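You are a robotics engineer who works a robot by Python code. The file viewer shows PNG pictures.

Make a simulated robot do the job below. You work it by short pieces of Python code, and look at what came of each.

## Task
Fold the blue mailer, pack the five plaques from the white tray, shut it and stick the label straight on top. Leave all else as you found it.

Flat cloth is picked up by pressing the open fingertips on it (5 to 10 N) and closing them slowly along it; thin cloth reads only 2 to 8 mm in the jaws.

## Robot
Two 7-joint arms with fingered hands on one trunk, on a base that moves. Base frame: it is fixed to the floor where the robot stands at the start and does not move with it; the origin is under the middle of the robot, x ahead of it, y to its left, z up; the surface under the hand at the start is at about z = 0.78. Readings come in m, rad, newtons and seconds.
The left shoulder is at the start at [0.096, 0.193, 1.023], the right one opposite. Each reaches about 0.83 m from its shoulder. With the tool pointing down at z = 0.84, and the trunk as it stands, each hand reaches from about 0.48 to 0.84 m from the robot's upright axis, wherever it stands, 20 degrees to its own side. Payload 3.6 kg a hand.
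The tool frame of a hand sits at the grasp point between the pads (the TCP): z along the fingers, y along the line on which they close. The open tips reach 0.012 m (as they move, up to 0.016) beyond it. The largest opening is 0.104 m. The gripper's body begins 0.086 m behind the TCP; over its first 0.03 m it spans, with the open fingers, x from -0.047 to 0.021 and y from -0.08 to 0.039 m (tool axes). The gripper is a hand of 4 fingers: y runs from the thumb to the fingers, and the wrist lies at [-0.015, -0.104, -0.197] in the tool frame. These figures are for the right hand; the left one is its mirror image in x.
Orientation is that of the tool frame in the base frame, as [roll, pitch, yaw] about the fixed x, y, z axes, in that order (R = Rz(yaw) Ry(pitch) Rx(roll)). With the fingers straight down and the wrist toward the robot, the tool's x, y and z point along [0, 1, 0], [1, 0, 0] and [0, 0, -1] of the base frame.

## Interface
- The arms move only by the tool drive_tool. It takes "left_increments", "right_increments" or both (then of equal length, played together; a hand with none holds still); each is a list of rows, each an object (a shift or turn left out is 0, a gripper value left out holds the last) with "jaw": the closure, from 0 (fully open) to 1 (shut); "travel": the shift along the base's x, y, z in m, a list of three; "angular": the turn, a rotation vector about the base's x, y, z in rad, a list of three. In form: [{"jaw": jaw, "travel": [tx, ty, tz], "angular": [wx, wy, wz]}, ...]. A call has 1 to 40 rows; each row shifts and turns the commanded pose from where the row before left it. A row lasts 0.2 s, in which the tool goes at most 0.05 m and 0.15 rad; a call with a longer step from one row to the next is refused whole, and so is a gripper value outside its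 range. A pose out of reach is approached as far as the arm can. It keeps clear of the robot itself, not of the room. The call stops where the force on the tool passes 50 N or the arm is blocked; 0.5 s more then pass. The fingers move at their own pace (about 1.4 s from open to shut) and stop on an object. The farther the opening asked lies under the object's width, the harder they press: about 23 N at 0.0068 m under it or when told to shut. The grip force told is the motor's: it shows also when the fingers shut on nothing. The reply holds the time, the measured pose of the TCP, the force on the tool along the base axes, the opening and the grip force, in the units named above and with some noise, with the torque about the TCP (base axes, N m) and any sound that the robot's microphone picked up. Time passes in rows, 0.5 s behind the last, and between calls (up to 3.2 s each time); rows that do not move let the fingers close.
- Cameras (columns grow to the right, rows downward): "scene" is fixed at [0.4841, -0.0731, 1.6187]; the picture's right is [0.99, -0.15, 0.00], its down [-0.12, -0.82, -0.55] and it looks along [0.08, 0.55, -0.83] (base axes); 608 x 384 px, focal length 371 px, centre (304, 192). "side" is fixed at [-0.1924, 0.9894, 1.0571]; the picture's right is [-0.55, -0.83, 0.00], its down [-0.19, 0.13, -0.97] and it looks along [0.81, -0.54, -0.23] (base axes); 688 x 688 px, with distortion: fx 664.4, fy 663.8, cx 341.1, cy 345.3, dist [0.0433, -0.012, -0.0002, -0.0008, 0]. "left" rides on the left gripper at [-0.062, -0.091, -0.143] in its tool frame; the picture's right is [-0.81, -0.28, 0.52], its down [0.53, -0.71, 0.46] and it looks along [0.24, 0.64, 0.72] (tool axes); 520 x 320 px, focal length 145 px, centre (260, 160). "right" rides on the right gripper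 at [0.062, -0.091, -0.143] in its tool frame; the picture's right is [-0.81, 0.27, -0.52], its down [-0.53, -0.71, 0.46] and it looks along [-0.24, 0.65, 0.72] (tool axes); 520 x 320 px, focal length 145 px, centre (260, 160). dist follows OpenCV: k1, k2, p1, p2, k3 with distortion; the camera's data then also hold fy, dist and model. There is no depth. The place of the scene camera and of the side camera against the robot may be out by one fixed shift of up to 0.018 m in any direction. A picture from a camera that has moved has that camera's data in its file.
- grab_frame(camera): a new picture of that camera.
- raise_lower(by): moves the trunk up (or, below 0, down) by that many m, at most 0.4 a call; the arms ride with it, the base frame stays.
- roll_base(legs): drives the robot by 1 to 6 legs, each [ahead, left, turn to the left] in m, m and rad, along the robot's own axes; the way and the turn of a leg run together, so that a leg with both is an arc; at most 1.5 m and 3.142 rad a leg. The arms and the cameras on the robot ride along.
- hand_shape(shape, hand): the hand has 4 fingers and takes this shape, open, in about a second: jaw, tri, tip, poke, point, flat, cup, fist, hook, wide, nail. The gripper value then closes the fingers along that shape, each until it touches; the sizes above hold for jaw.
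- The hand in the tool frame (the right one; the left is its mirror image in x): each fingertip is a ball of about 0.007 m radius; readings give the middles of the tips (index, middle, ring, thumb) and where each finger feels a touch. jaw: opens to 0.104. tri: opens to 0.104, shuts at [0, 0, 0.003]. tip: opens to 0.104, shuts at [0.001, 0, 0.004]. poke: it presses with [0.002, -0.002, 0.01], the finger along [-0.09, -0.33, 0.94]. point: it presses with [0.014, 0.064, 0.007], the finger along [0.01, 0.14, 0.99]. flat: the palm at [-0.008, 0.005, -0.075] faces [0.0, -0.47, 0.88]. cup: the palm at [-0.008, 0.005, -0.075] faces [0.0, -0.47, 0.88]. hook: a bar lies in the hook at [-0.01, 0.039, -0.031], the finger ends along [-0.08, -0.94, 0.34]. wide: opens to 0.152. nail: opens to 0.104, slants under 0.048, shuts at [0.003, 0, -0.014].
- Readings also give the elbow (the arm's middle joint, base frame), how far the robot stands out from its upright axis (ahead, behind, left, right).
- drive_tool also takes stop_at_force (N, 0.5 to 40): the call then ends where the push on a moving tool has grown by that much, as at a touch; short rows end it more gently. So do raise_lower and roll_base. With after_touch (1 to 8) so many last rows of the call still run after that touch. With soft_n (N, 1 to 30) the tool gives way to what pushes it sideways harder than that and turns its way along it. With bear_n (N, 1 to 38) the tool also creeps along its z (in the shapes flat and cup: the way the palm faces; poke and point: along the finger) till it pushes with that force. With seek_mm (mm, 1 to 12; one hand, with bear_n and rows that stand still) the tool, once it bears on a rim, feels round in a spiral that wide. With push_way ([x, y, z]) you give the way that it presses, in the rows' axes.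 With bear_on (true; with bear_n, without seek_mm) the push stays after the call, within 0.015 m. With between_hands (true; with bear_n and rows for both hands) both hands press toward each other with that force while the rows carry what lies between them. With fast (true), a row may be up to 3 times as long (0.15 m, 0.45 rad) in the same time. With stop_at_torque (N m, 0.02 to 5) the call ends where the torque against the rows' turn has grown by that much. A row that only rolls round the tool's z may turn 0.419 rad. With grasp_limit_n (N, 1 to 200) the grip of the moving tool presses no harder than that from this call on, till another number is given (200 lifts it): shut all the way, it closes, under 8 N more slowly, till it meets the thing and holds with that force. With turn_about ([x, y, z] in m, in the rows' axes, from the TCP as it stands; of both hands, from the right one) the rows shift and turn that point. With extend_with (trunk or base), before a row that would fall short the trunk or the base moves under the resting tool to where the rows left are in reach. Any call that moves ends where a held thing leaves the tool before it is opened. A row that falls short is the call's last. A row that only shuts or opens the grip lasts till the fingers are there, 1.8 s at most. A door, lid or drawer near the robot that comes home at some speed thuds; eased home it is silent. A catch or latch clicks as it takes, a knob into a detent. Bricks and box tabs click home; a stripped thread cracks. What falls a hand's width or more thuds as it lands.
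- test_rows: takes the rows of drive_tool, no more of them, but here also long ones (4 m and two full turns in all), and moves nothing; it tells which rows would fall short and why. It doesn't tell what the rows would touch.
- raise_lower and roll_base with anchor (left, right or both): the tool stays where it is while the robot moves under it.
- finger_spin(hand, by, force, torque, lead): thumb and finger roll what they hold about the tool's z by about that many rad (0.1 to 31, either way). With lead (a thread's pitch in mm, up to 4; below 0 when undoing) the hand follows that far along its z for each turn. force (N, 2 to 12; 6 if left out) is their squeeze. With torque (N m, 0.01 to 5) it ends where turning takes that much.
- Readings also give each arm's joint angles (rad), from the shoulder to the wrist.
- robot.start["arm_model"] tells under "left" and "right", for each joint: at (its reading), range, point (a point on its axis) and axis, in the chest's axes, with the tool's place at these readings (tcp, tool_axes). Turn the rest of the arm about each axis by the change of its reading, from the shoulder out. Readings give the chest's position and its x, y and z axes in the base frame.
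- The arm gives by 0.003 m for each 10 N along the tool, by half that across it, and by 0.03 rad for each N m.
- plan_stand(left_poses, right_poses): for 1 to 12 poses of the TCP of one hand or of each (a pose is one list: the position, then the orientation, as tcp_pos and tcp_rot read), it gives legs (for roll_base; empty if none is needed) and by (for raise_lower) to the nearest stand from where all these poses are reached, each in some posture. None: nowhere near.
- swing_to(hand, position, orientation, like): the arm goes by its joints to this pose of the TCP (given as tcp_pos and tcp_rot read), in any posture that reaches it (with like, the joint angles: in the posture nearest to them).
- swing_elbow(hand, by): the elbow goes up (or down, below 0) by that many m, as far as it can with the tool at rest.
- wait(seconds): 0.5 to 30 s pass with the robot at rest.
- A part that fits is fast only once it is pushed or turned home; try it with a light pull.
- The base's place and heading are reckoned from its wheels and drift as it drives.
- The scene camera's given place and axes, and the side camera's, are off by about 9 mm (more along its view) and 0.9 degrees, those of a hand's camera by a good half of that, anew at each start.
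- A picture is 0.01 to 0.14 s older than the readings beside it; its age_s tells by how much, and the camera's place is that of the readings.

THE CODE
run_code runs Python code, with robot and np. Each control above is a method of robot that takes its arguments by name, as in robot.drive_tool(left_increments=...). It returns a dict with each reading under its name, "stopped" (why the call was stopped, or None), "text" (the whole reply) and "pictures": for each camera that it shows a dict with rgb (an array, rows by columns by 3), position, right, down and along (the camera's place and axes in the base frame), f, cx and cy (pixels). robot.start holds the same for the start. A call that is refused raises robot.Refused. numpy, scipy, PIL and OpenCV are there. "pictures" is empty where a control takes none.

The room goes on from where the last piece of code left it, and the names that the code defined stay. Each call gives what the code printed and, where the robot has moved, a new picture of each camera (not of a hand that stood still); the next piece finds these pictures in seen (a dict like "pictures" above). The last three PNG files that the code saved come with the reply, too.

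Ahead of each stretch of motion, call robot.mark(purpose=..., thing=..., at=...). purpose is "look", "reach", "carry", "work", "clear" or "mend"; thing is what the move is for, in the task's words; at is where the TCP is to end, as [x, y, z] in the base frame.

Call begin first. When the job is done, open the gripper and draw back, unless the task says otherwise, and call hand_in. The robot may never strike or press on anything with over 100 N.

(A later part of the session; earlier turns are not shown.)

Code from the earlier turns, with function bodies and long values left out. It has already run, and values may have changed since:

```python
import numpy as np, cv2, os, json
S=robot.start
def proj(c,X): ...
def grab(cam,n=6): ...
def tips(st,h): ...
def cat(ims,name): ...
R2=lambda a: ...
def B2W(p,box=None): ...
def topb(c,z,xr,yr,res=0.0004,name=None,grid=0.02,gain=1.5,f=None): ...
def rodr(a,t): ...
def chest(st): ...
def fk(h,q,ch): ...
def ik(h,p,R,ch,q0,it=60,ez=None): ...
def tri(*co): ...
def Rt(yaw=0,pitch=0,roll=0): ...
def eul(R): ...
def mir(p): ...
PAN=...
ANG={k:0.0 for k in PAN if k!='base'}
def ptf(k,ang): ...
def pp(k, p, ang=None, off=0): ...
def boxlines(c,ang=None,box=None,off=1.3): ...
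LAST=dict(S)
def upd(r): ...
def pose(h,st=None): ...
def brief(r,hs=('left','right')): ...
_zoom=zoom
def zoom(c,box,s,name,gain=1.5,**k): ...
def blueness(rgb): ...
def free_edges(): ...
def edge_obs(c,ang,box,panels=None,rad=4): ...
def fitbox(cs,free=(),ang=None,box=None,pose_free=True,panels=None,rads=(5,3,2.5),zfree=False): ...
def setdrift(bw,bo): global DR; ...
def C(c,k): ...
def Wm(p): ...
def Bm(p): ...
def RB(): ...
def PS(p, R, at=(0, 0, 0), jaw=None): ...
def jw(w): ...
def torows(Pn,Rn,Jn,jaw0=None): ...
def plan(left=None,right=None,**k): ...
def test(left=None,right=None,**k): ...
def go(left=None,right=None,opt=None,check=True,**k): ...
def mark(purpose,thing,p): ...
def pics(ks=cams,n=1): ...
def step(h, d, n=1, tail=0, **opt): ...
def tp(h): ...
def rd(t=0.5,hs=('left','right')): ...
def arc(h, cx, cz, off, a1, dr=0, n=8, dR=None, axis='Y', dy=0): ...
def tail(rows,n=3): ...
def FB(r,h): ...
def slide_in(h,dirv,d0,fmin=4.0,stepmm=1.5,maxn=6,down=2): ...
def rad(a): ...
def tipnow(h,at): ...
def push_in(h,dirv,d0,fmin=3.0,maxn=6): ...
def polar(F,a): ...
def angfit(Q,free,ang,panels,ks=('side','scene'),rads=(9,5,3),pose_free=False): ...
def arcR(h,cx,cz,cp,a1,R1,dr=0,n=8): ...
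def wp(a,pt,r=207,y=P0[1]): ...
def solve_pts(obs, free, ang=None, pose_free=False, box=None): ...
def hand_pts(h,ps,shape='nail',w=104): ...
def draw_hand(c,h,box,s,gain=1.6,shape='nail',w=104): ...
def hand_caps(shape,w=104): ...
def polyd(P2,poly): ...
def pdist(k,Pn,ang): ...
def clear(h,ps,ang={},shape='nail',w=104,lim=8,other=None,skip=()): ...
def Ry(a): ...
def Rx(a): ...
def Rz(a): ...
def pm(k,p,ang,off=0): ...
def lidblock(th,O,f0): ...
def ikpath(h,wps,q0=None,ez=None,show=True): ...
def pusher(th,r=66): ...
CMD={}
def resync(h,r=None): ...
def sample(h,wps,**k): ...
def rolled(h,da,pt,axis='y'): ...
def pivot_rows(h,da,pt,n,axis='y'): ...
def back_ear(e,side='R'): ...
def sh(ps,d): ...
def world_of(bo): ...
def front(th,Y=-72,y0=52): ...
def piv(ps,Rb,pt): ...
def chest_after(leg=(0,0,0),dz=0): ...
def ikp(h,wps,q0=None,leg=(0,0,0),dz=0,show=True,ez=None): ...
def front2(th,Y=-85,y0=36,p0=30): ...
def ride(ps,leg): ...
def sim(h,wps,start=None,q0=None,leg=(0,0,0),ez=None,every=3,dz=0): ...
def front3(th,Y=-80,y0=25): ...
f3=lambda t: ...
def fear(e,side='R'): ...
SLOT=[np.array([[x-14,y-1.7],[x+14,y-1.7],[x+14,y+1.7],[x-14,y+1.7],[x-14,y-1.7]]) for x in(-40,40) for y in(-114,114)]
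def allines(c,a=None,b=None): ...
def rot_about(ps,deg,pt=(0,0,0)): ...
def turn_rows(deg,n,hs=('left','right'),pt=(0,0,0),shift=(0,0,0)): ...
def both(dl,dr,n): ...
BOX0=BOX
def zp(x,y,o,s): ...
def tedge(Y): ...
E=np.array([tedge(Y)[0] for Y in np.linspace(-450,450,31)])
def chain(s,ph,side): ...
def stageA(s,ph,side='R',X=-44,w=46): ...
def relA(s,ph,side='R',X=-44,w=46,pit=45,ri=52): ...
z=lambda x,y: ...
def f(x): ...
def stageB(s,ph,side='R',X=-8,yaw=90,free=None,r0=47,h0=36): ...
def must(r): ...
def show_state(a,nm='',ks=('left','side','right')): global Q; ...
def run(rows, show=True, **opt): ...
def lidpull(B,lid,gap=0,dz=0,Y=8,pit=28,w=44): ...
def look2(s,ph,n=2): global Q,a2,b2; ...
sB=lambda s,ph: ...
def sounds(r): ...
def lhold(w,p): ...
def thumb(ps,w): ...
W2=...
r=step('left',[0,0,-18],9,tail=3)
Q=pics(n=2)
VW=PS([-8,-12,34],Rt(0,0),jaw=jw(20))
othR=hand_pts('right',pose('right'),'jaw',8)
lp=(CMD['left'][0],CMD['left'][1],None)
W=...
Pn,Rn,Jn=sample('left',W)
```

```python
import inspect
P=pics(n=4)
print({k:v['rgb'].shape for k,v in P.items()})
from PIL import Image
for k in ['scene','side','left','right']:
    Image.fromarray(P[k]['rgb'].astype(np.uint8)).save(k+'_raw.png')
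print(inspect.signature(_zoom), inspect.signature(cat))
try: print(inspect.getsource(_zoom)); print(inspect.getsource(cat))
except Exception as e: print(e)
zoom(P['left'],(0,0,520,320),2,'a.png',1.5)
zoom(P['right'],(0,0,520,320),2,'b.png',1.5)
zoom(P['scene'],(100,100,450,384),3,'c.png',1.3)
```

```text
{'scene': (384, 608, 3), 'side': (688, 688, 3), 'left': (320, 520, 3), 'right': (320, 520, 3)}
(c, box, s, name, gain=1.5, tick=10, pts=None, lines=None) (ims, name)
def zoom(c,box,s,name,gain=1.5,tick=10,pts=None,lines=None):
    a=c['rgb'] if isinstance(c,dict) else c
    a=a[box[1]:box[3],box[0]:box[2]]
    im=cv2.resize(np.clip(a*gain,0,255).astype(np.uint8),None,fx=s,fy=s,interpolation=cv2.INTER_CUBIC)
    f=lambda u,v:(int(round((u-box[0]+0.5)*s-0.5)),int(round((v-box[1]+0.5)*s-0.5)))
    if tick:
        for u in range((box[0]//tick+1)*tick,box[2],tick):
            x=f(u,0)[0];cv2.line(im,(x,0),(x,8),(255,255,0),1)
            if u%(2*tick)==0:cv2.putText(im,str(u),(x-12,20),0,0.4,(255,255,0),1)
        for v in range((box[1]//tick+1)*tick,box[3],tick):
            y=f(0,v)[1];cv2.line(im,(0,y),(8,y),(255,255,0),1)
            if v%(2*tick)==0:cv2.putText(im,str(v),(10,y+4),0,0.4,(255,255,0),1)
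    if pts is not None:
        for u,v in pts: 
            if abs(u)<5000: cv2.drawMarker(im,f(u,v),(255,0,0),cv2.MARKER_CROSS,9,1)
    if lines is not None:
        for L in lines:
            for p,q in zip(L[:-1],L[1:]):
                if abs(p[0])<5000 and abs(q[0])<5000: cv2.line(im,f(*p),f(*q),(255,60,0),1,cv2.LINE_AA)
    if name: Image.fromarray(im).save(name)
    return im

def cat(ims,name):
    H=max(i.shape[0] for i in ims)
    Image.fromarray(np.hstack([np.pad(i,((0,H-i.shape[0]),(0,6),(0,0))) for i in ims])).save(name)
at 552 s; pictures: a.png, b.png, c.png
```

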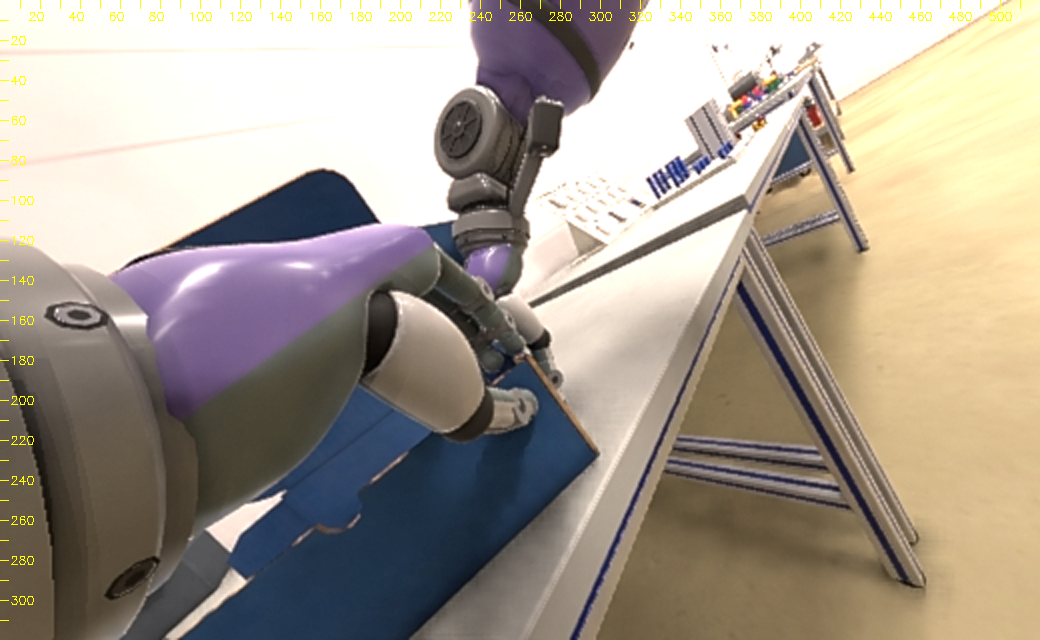

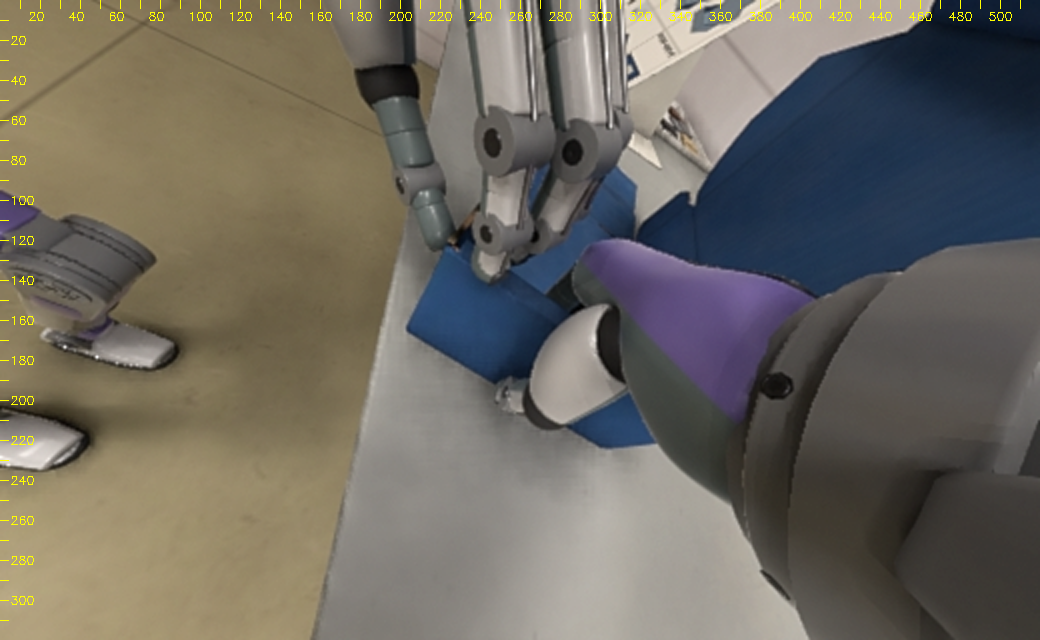

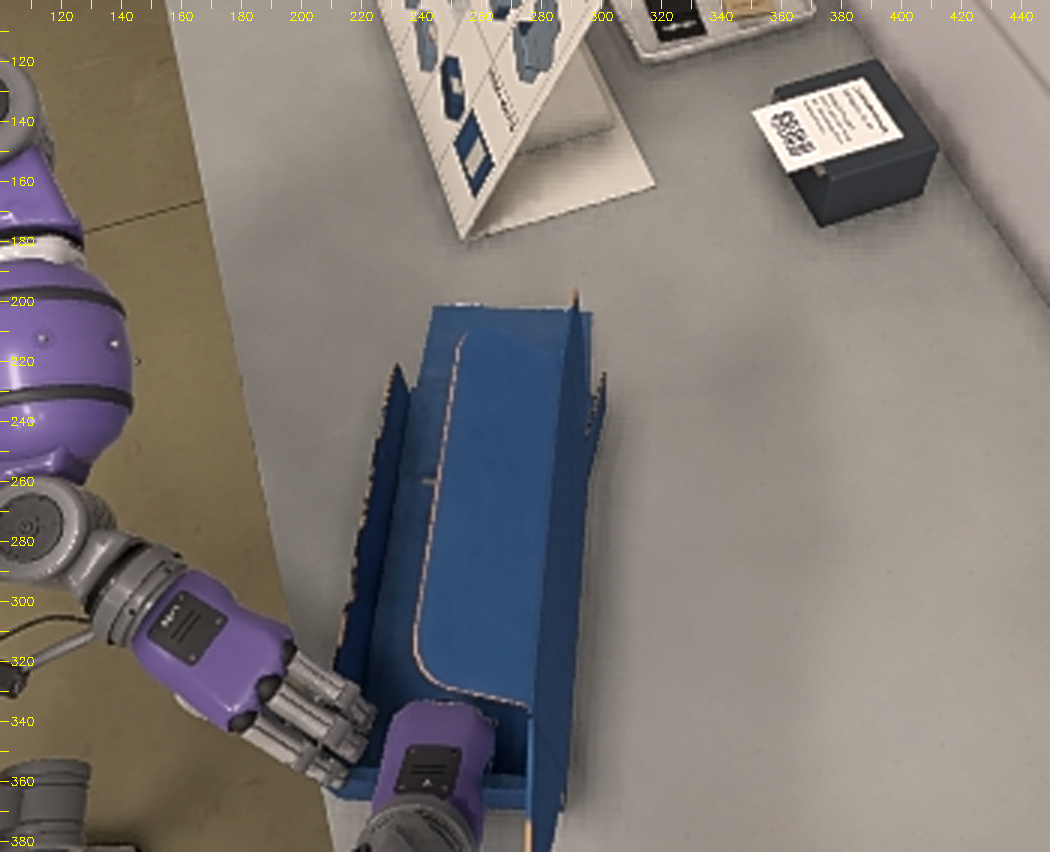

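```python
ANG.update(F=88,B=87,eFR=90,eBR=90)
print([ (Bm(w[0]).round(),w[2]) for w in W])
assert test(W,None)
mark('look','mailer tabs',VW)
r=run(plan(W,None));sounds(r)
P=pics(n=6)
zoom(P['left'],(0,0,520,320),2,'a.png',1.8)
u=proj(P['left'],B2W(pp('base',[[-40,-114],[40,-114]],None,1.3)));print(u)
c=u.mean(0).astype(int);bx=(max(c[0]-60,0),max(c[1]-45,0),min(c[0]+60,520),min(c[1]+45,320))
zoom(P['left'],bx,9,'b.png',2.5)
zoom(P['left'],bx,9,'c.png',2.5,lines=allines(P['left']))
```

```text
[(array([ -73., -103.,   91.]), 0.7115384615384616), (array([-73., -80., 113.]), None), (array([-25., -25., 112.]), None), (array([ -8., -12.,  85.]), 0.8076923076923077), (array([ -8., -12.,  34.]), 0.8076923076923077)]
13 rows: ['every row is in reach']
  !! left off its command by [-1.7  2.2 -8. ]
t 554.8 stopped: None
   left [-9.7 -9.8 26. ] F [-0.5 -0.6  0. ] w 0.0185 ff 0.2 touch [] 
   right [  -4.3 -115.    16.3] F [-0.2  0.2  0.7] w 0.0092 ff 15.9 touch [0, 1, 2, 3] 
sound: []
[[359.62128669 168.12159343]
 [316.19671446 121.91527365]]
at 555 s; pictures: scene, left, side, a.png, b.png, c.png
```

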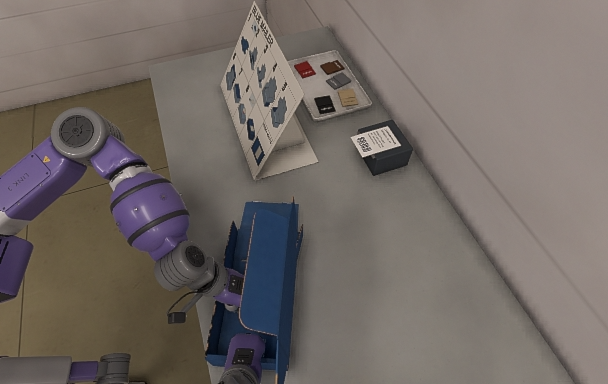

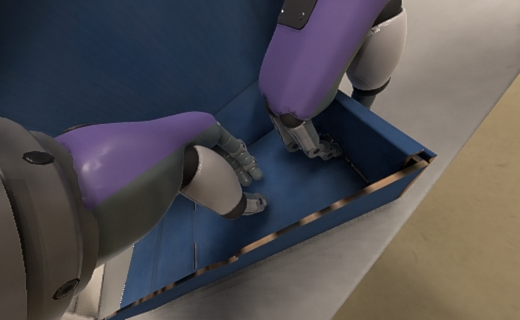

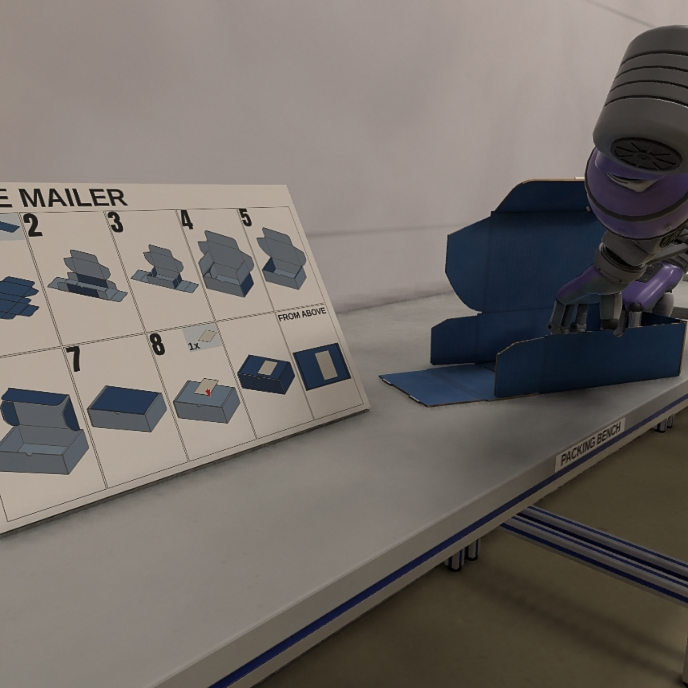

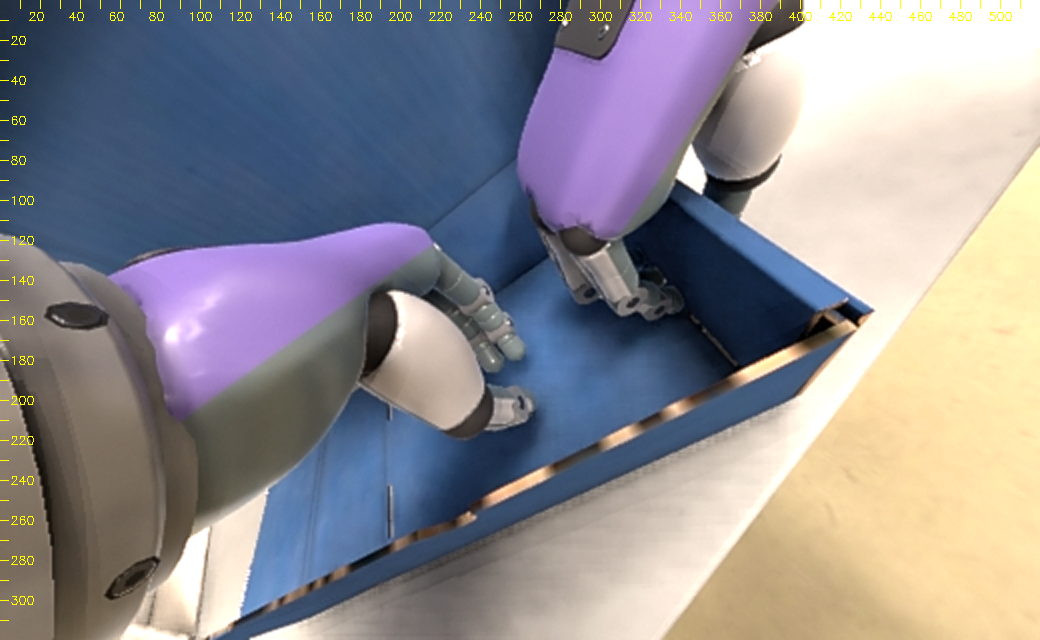

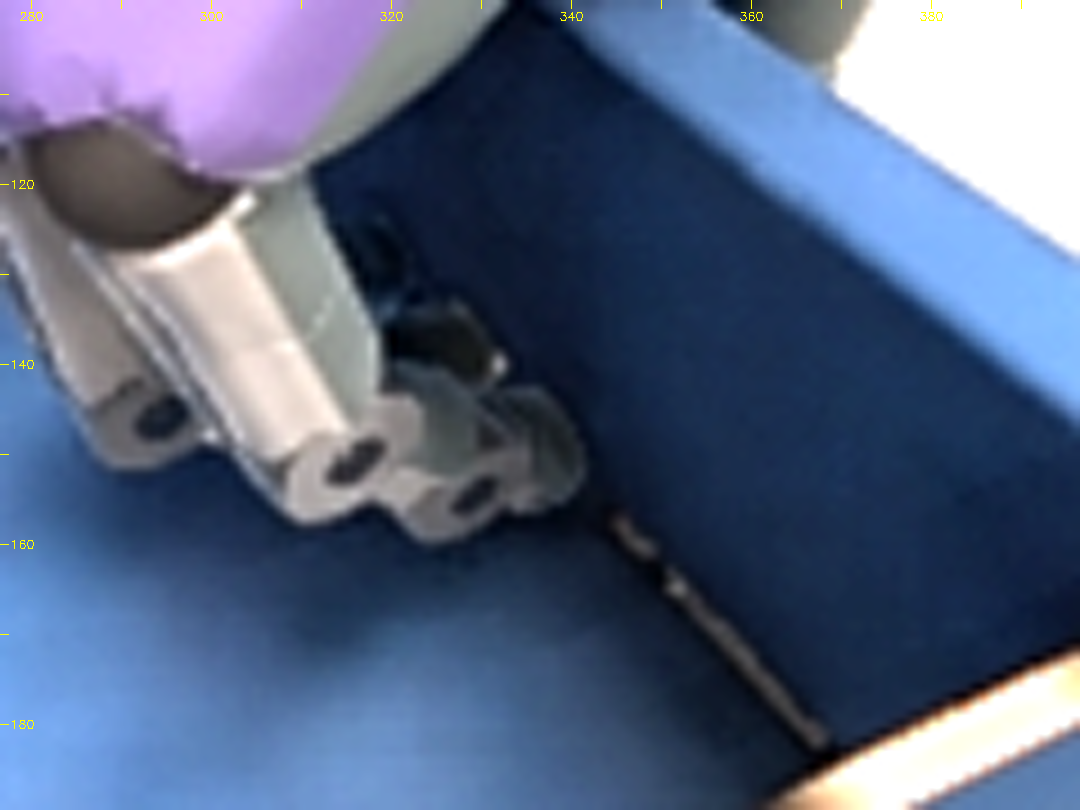

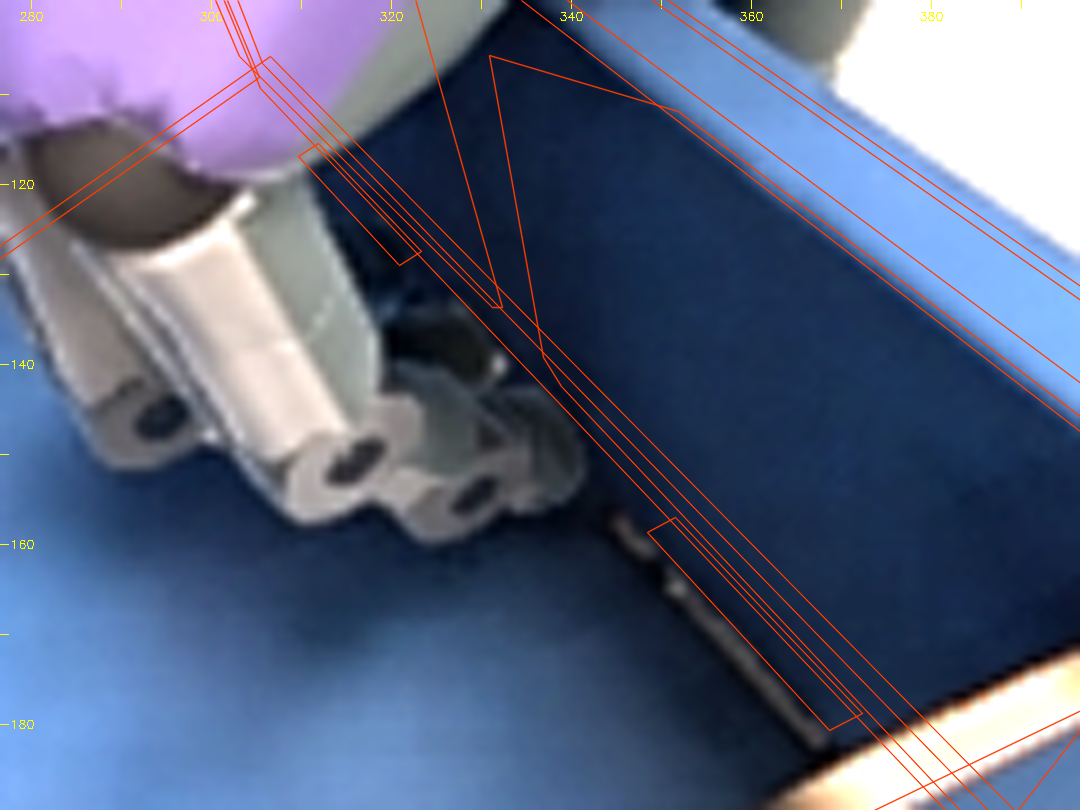

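```python
P2={'left':C(grab('left',12),'left')}
c=P2['left']
a=zoom(c,(390,135,445,200),12,None,1.8)
b=zoom(c,(335,145,380,195),12,None,4.0)
cat([a,b],'a.png')
a=zoom(c,(390,135,445,200),12,None,1.8,lines=allines(c))
b=zoom(c,(175,190,220,275),9,None,2.0,lines=allines(c))
cat([a,b],'b.png')
print(SLOT)
print(Bm(np.array(c['position']) if 'position' in c else c['p']) if True else '', c.keys())
print(PAN['iR'] if isinstance(PAN,dict) else PAN)
```

```text
[array([[ -54. , -115.7],
       [ -26. , -115.7],
       [ -26. , -112.3],
       [ -54. , -112.3],
       [ -54. , -115.7]]), array([[-54. , 112.3],
       [-26. , 112.3],
       [-26. , 115.7],
       [-54. , 115.7],
       [-54. , 112.3]]), array([[  26. , -115.7],
       [  54. , -115.7],
       [  54. , -112.3],
       [  26. , -112.3],
       [  26. , -115.7]]), array([[ 26. , 112.3],
       [ 54. , 112.3],
       [ 54. , 115.7],
       [ 26. , 115.7],
       [ 26. , 112.3]])]
[-93.88204532 -73.91681949 161.86893692] dict_keys(['position', 'right', 'down', 'along', 'f', 'cx', 'cy', 'age_s', 'rgb'])
('tR', (0, -204), (-1, 0, 0), [(-73, -204), (-70, -280), (70, -280), (73, -204)])
at 555 s; pictures: a.png, b.png
```

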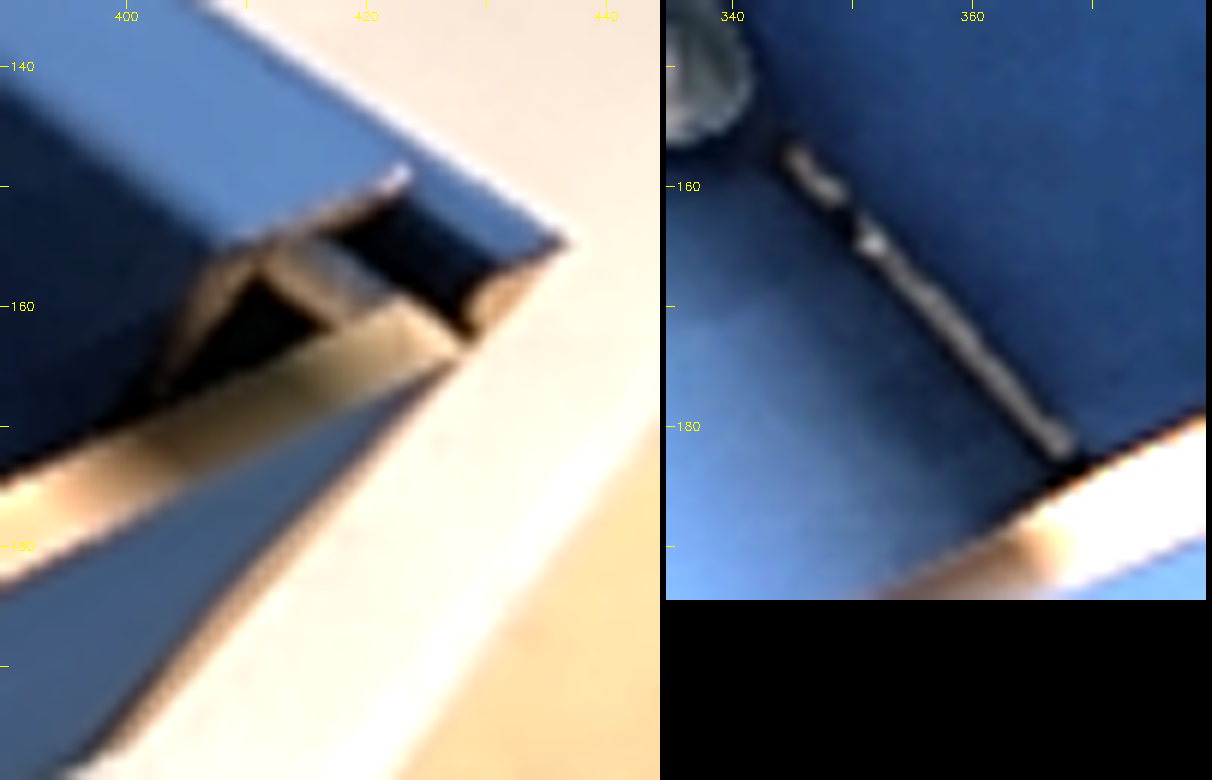

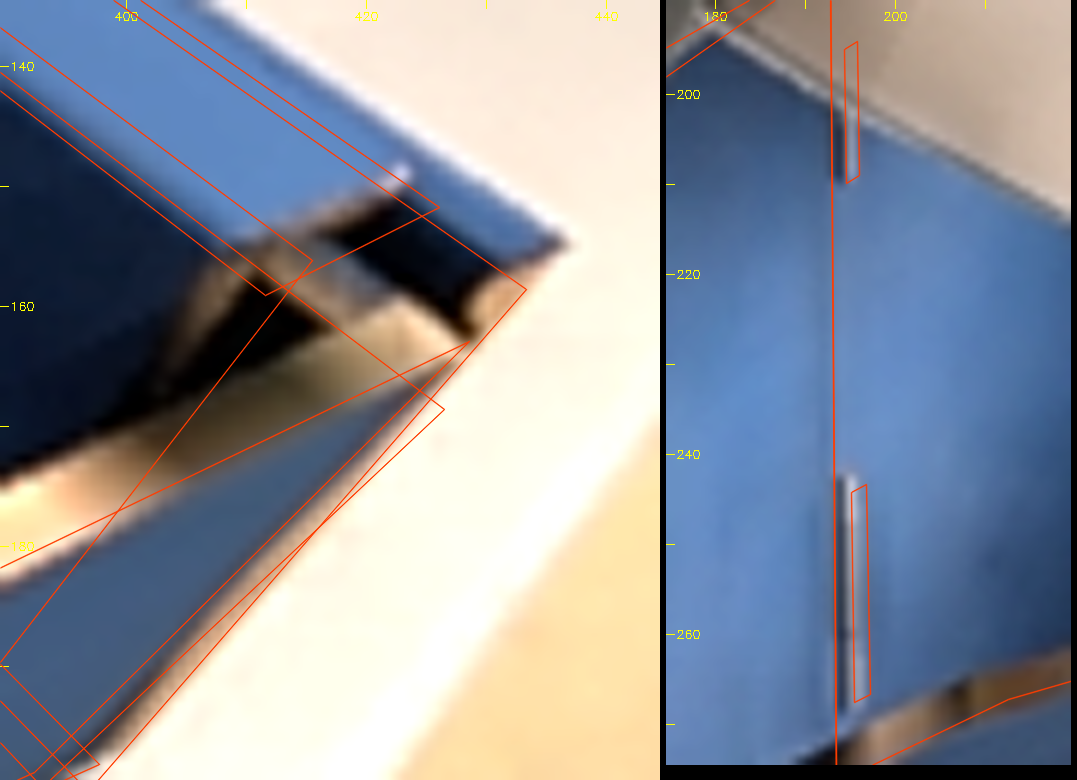

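```python
P0=c
mark('work','mailer right wall',pose('right')[0])
r=run({'right_increments':[dict(jaw=jw(17)),dict(travel=[0,0,0]),dict(travel=[0,0,0]),dict(travel=[0,0,0])]});sounds(r)
print(r['right_touch'],r['right_fingertips'])
c=C(grab('left',10),'left')
cat([zoom(P0,(300,90,445,205),4,None,2.5),zoom(c,(300,90,445,205),4,None,2.5)],'a.png')
```

```text
t 556.4 stopped: None
   left [-9.9 -9.8 26.4] F [-0.1 -0.   0. ] w 0.0188 ff 0.1 touch [] 
   right [  -4.2 -115.1   15.9] F [-0.   0.1  1.4] w 0.0181 ff 0.0 touch [0] 
sound: []
[[0.01, 0.0139, 0.0112], None, None, None] [[0.0062, 0.0136, 0.0032], [-0.0109, 0.0141, 0.0028], [-0.0279, 0.0124, -0.0002], [-0.0003, -0.0132, 0.0018]]
at 556 s; pictures: scene, right, side, a.png
```

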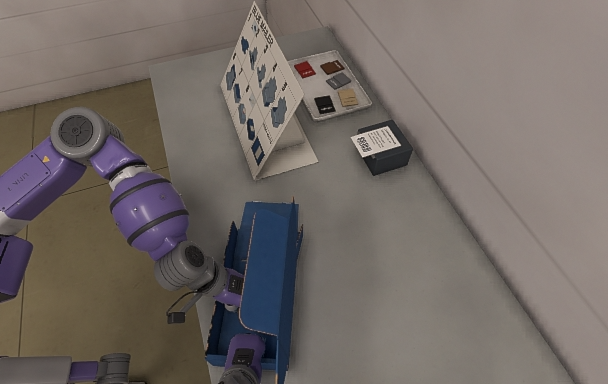

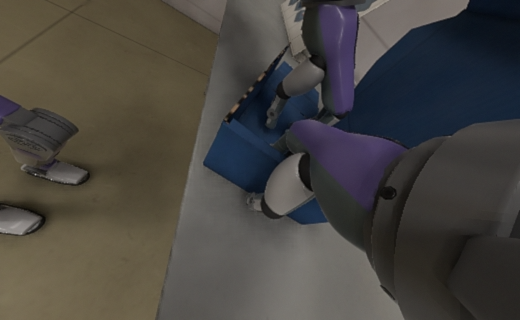

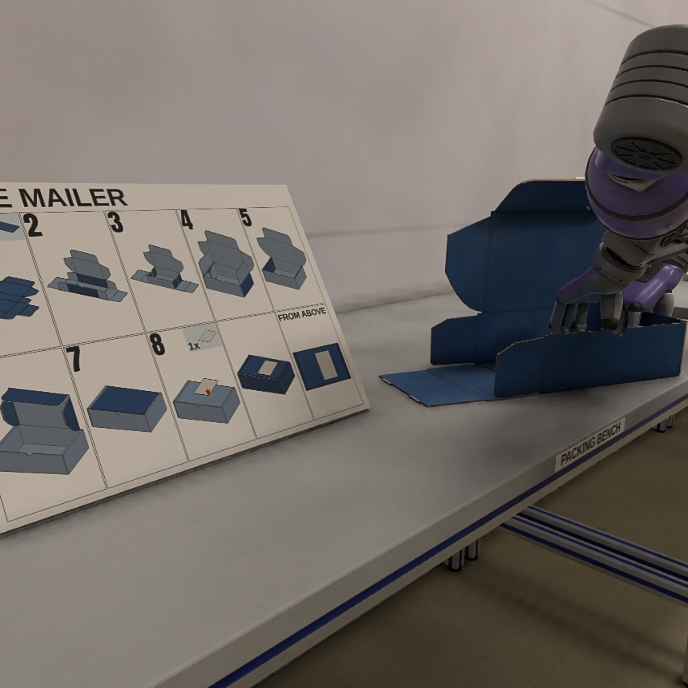

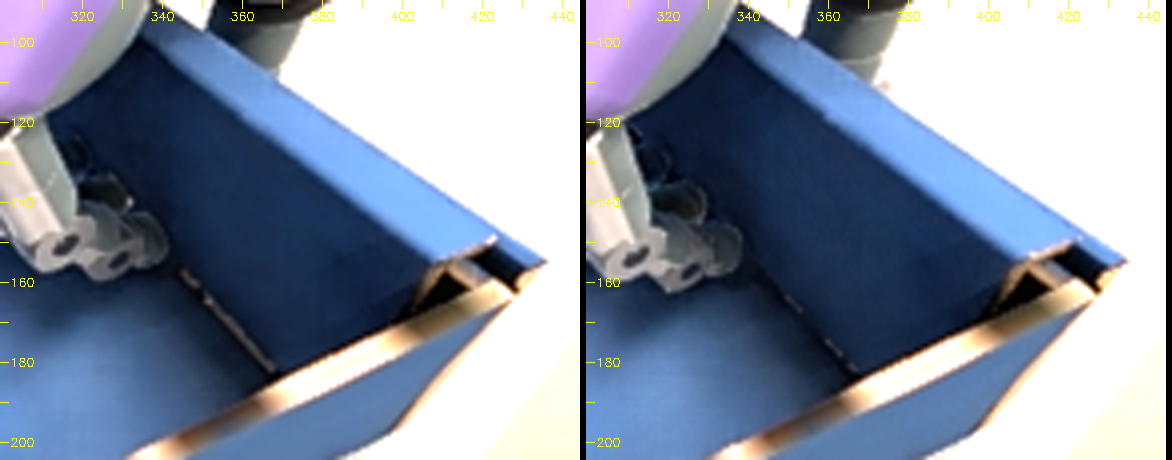

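```python
print(list(LAST.keys())); print(list(S.keys()))
LOG=[]
_upd0=upd
def upd(r):
    LOG.append(r['text']);_upd0(r)
    new=[k for k in r if k not in S and not any(s in k for s in('joints allow','mean force','_touch','still pressing'))]
    if new:print('  NEW KEYS',{k:r[k] for k in new})
    for l in r['text'].split('\n'):
        if any(s in l.lower() for s in('click','sound','heard','thud','crack','micro')):print('  SOUND:',l)
print(DR,E,BOX0)
```

```text
['stopped', 'text', 'time_s', 'left_tcp_pos', 'left_tcp_rot', 'left_force', 'left_moment', 'left_gripper_width', 'left_finger_force', 'left_shape', 'left_fingertips', 'left_joint angles', 'left_elbow', 'right_tcp_pos', 'right_tcp_rot', 'right_force', 'right_moment', 'right_gripper_width', 'right_finger_force', 'right_shape', 'right_fingertips', 'right_joint angles', 'right_elbow', 'trunk travel left (down, up)', 'robot x, y, heading', 'stands out', 'chest position', 'chest axes', 'pictures', 'arm_model', "left joints allow a turn about the tool's z of", "right joints allow a turn about the tool's z of", 'stopped in row 7 (left hand)', 'stopped in row 6 (right hand)', 'stopped in row 7 (right hand)', 'stopped in row 9 (right hand)', 'stopped in row 12 (right hand)', 'stopped in row 11 (right hand)', 'cut short', 'right hand out of reach, approached as far as the arm can', 'stopped in row 3 (left hand)', 'stopped in row 8 (right hand)', 'stopped in row 17 (left hand)', 'stopped in row 1 (left hand)', 'left_mean force', 'right_mean force', 'right_touch']
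['stopped', 'text', 'time_s', 'left_tcp_pos', 'left_tcp_rot', 'left_force', 'left_moment', 'left_gripper_width', 'left_finger_force', 'left_shape', 'left_fingertips', 'left_joint angles', 'left_elbow', 'right_tcp_pos', 'right_tcp_rot', 'right_force', 'right_moment', 'right_gripper_width', 'right_finger_force', 'right_shape', 'right_fingertips', 'right_joint angles', 'right_elbow', 'trunk travel left (down, up)', 'robot x, y, heading', 'stands out', 'chest position', 'chest axes', 'pictures', 'arm_model']
(array([[ 0.99999511,  0.00312812,  0.        ],
       [-0.00312812,  0.99999511, -0.        ],
       [-0.        ,  0.        ,  1.        ]]), array([-1.40117877e-04, -4.25775044e-03, -1.87040135e-06])) [[ 0.36897663 -0.30267799  0.78001948]
 [ 0.36305489 -0.273222    0.78001948]
 [ 0.35713315 -0.24376601  0.78001948]
 [ 0.35121141 -0.21431001  0.78001948]
 [ 0.34528967 -0.18485402  0.78001948]
 [ 0.33936793 -0.15539803  0.78001948]
 [ 0.33344619 -0.12594203  0.78001948]
 [ 0.32752445 -0.09648604  0.78001948]
 [ 0.32160271 -0.06703005  0.78001948]
 [ 0.31568098 -0.03757406  0.78001948]
 [ 0.30975924 -0.00811806  0.78001948]
 [ 0.3038375   0.02133793  0.78001948]
 [ 0.29791576  0.05079392  0.78001948]
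 [ 0.29199402  0.08024991  0.78001948]
 [ 0.28607228  0.10970591  0.78001948]
 [ 0.28015054  0.1391619   0.78001948]
 [ 0.2742288   0.16861789  0.78001948]
 [ 0.26830706  0.19807388  0.78001948]
 [ 0.26238532  0.22752988  0.78001948]
 [ 0.25646358  0.25698587  0.78001948]
 [ 0.25054184  0.28644186  0.78001948]
 [ 0.2446201   0.31589786  0.78001948]
 [ 0.23869836  0.34535385  0.78001948]
 [ 0.23277663  0.37480984  0.78001948]
 [ 0.22685489  0.40426583  0.78001948]
 [ 0.22093315  0.43372183  0.78001948]
 [ 0.21501141  0.46317782  0.78001948]
 [ 0.20908967  0.49263381  0.78001948]
 [ 0.20316793  0.5220898   0.78001948]
 [ 0.19724619  0.5515458   0.78001948]
 [ 0.19132445  0.58100179  0.78001948]] {'c': array([4.10841536e-01, 1.72997731e-01, 1.94828246e-05]), 'yaw': np.float64(0.2533369503779073)}
at 556 s; pictures: none, as the robot has not moved
```

```python
print(Bm(E[[0,5,10,15,20,25]]).round())
R=Rt(90,0);at=(-2.5,13.8,3)
p1=PS([-2,-115.5,60],Rt(90,-2));p2=PS([-2,-117,97],Rt(90,-1));p3=PS([0,-114,96],R,at);p4=PS([0,-114,93],R,at)
W=[p1,p2,p3]
for w in W:print(Bm(w[0]).round(1),clear('right',w,shape='jaw',w=18,other=hand_pts('left',pose('left'),'jaw',19)))
assert test(None,W)
mark('reach','mailer right wall top',p4)
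r=must(run(plan(None,W),grasp_limit_n=200))
mark('work','mailer right wall top',sh(p4,[0,0,-5]))
r=step('right',[0,0,-10],8,stop_at_force=2.5)
print(tips('right') if True else '',r['right_touch'] if 'right_touch' in r else None)
c1=C(grab('left',8),'left')
zoom(c1,(300,70,445,205),6,'a.png',2.0)
```

```text
[[  67. -479.   -0.]
 [   7. -341.   -0.]
 [ -52. -203.   -0.]
 [-111.  -65.   -0.]
 [-171.   73.   -0.]
 [-230.  211.   -0.]]
[  -2.  -115.5   60. ] ['th-eFR 7', 'th-sR 3', 'th-tR 4', 'f-iR 6', 'palm-other palm 35']
[  -2. -117.   97.] []
[  -2.5 -127.8   99. ] ['f-tR 8', 'f-iR 8']
4 rows: ['every row is in reach']
t 557.7 stopped: None
   left [-9.9 -9.9 26.3] F [-0.2 -0.   0.1] w 0.0188 ff 0.1 touch [] 
   right [  -1.  -127.9   96.9] F [-1.4  0.  -0.3] w 0.0177 ff 0.1 touch [] 
  NEW KEYS {'stopped in row 5 (right hand)': "the force on the tool changed by as much as was asked; the commanded pose now lies on the row's line, as far along as the tool got"}
  >> ["stopped in row 5 (right hand): the force on the tool changed by as much as was asked; the commanded pose now lies on the row's line, as far along as the tool got"]
t 559.2 stopped: stopped in row 5 (right hand): the force on the tool changed by as much as was asked; the commanded pose now lies on the row's line, as far along as the tool got
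   left [-10.   -9.9  26.4] F [-0.4 -0.2  0. ] w 0.0188 ff 0.0 touch [] 
   right [  -1.3 -127.8   94.5] F [ 0.4 -0.2  2.5] w 0.0163 ff 0.1 touch [0, 1] 
Traceback (most recent call last):
  File "code131", line 11, in <module>
    print(tips('right') if True else '',r['right_touch'] if 'right_touch' in r else None)
          ~~~~^^^^^^^^^
TypeError: tips() missing 1 required positional argument: 'h'
at 559 s; pictures: scene, right, side
```

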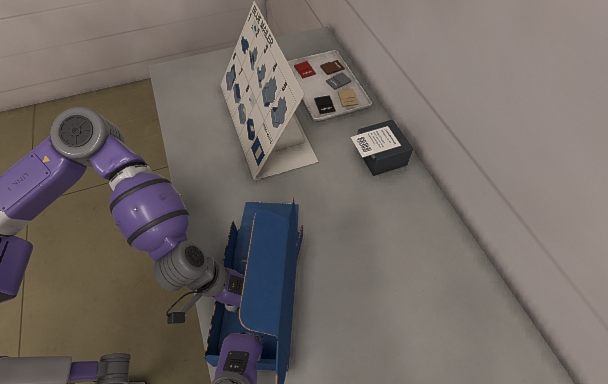

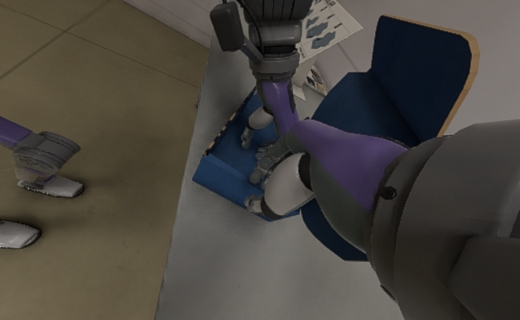

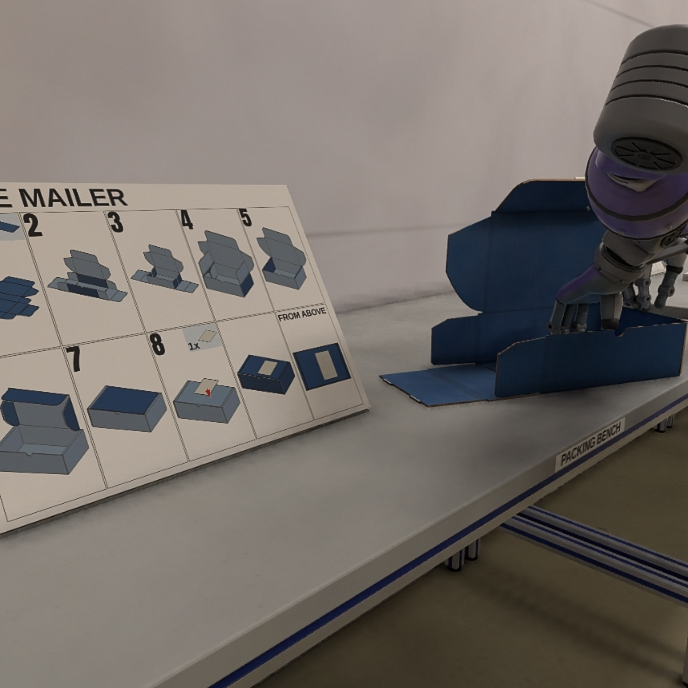

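```python
def tch(h):
    p,R=pose(h)
    print(h,'tips',[Bm(p+R@np.array(t)).round(1) for t in LAST[h+'_fingertips']],'touch',[None if t is None else Bm(p+R@np.array(t)).round(1) for t in LAST.get(h+'_touch') or []])
tch('right')
c1=C(grab('left',8),'left')
r=run({'right_increments':[dict(travel=[0,0,0])]*6},bear_n=25,bear_on=True)
tch('right')
c2=C(grab('left',8),'left')
cat([zoom(c1,(330,110,445,205),5,None,2.5),zoom(c2,(330,110,445,205),5,None,2.5)],'a.png')
print(r['text'])
```

```text
right tips [array([  -6.9, -112. ,   90.6]), array([  10.9, -113.4,   90.9]), array([  26.9, -112.1,   93.5]), array([  -1.2, -143.9,   92.1])] touch [array([  -7.2, -113. ,   83.9]), array([   5.9, -113.3,   82.7]), None, None]
  !! right off its command by [-0.  -0.1  5.9]
t 560.9 stopped: None
   left [-11.  -11.7  28.5] F [-0.  -0.  -0.3] w 0.0188 ff 0.0 touch [] 
   right [  -0.6 -124.4   93.6] F [-0.2 -0.1 19.7] w 0.0161 ff 0.1 touch [0, 1] bear
right tips [array([  -6.8, -109.9,   90. ]), array([   9.8, -110.4,   90.9]), array([  27.5, -108.8,   93.1]), array([  -0.6, -140.4,   90.9])] touch [array([  -8. , -109.8,   82.9]), array([   6. , -111.2,   82.2]), None, None]
time_s: 560.9
left_tcp_pos: [0.3895, 0.1705, 0.8085]
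left_tcp_rot: [-3.115, 0.002, 1.363]
left_force: [0.0, 0.7, -0.1]
left_mean force: [-0.05, 0.0, -0.26]
left_moment: [0.01, 0.01, -0.01]
left_gripper_width: 0.0188
left_finger_force: 0.0
left_shape: jaw
left_fingertips: [[-0.0063, 0.0176, 0.0043], [0.011, 0.0183, 0.0042], [0.0282, 0.0169, 0.0], [-0.0004, -0.0182, 0.0029]]
left_joint angles: [-0.518, 2.433, 0.976, 1.904, 1.145, -0.873, 1.244]
left_elbow: [0.1538, 0.436, 1.1108]
right_tcp_pos: [0.3763, 0.0581, 0.8736]
right_tcp_rot: [3.122, 0.003, 2.929]
right_force: [-2.3, -1.9, 27.9]
right_mean force: [-0.2, -0.09, 19.7]
right_still pressing with: 25
right_moment: [0.41, 0.07, 0.02]
right_gripper_width: 0.0161
right_finger_force: 0.1
right_shape: jaw
right_fingertips: [[0.0062, 0.0144, 0.0038], [-0.0104, 0.014, 0.003], [-0.0281, 0.0157, 0.0009], [-0.0001, -0.0161, 0.0024]]
right_touch: [[0.0074, 0.0143, 0.0109], [-0.0066, 0.013, 0.0116], -, -]
right_joint angles: [2.628, 0.417, -2.093, 1.445, -0.661, 0.77, 2.347]
right_elbow: [0.1593, -0.2399, 1.1278]
right joints allow a turn about the tool's z of: [0.524, -1.222]
trunk travel left (down, up): [-0.252, 0.284]
robot x, y, heading: [-0.2011, 0.0779, -0.047]
stands out: [0.642, 0.293, 0.452, 0.374]
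chest position: [-0.1218, 0.0705, 1.0368]
chest axes: [[0.8024, -0.0408, -0.5953], [0.0509, 0.9987, 0.0003], [0.5945, -0.0305, 0.8035]]
at 561 s; pictures: scene, side, a.png
```

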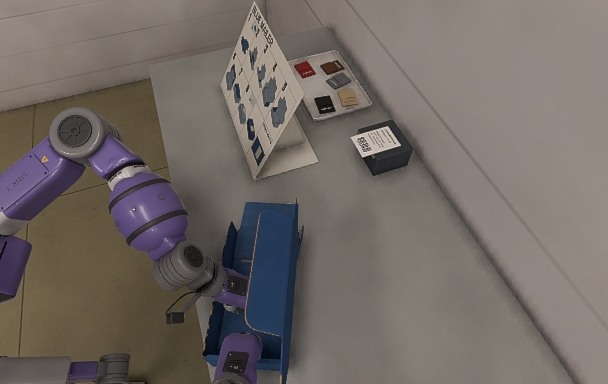

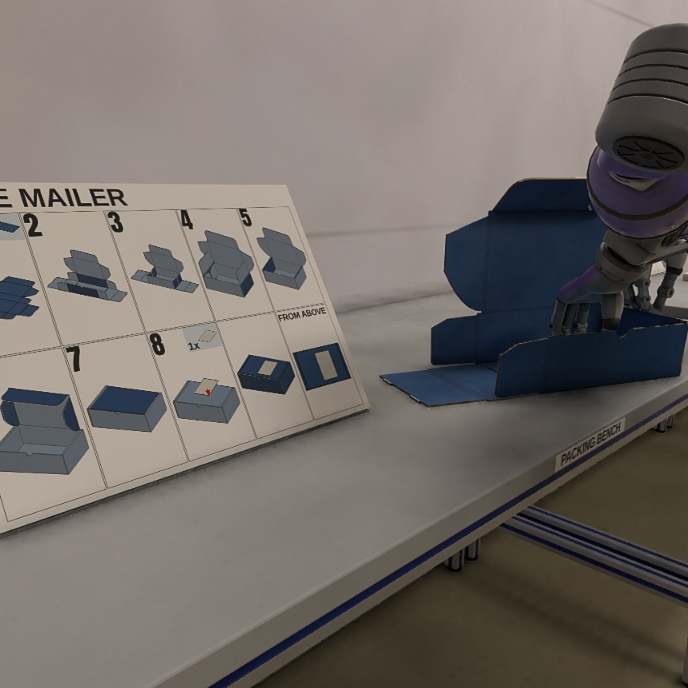

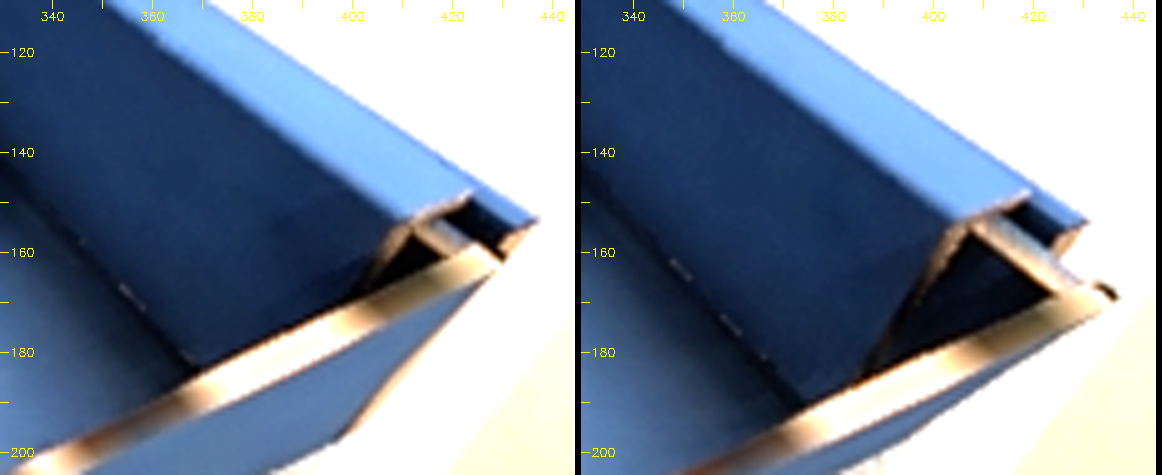

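```python
c2=C(grab('left',16),'left')
zoom(c2,(270,60,445,205),6,'a.png',3.0)
zoom(c1,(270,60,445,205),6,'b.png',3.0)
zoom(c2,(290,100,385,200),10,'c.png',5.0)
r=robot.grab_frame(camera='left');print({k:v for k,v in r.items() if k!='pictures'})
```

```text
{'stopped': None, 'text': 'taken', 'taken': ''}
at 561 s; pictures: a.png, b.png, c.png
```

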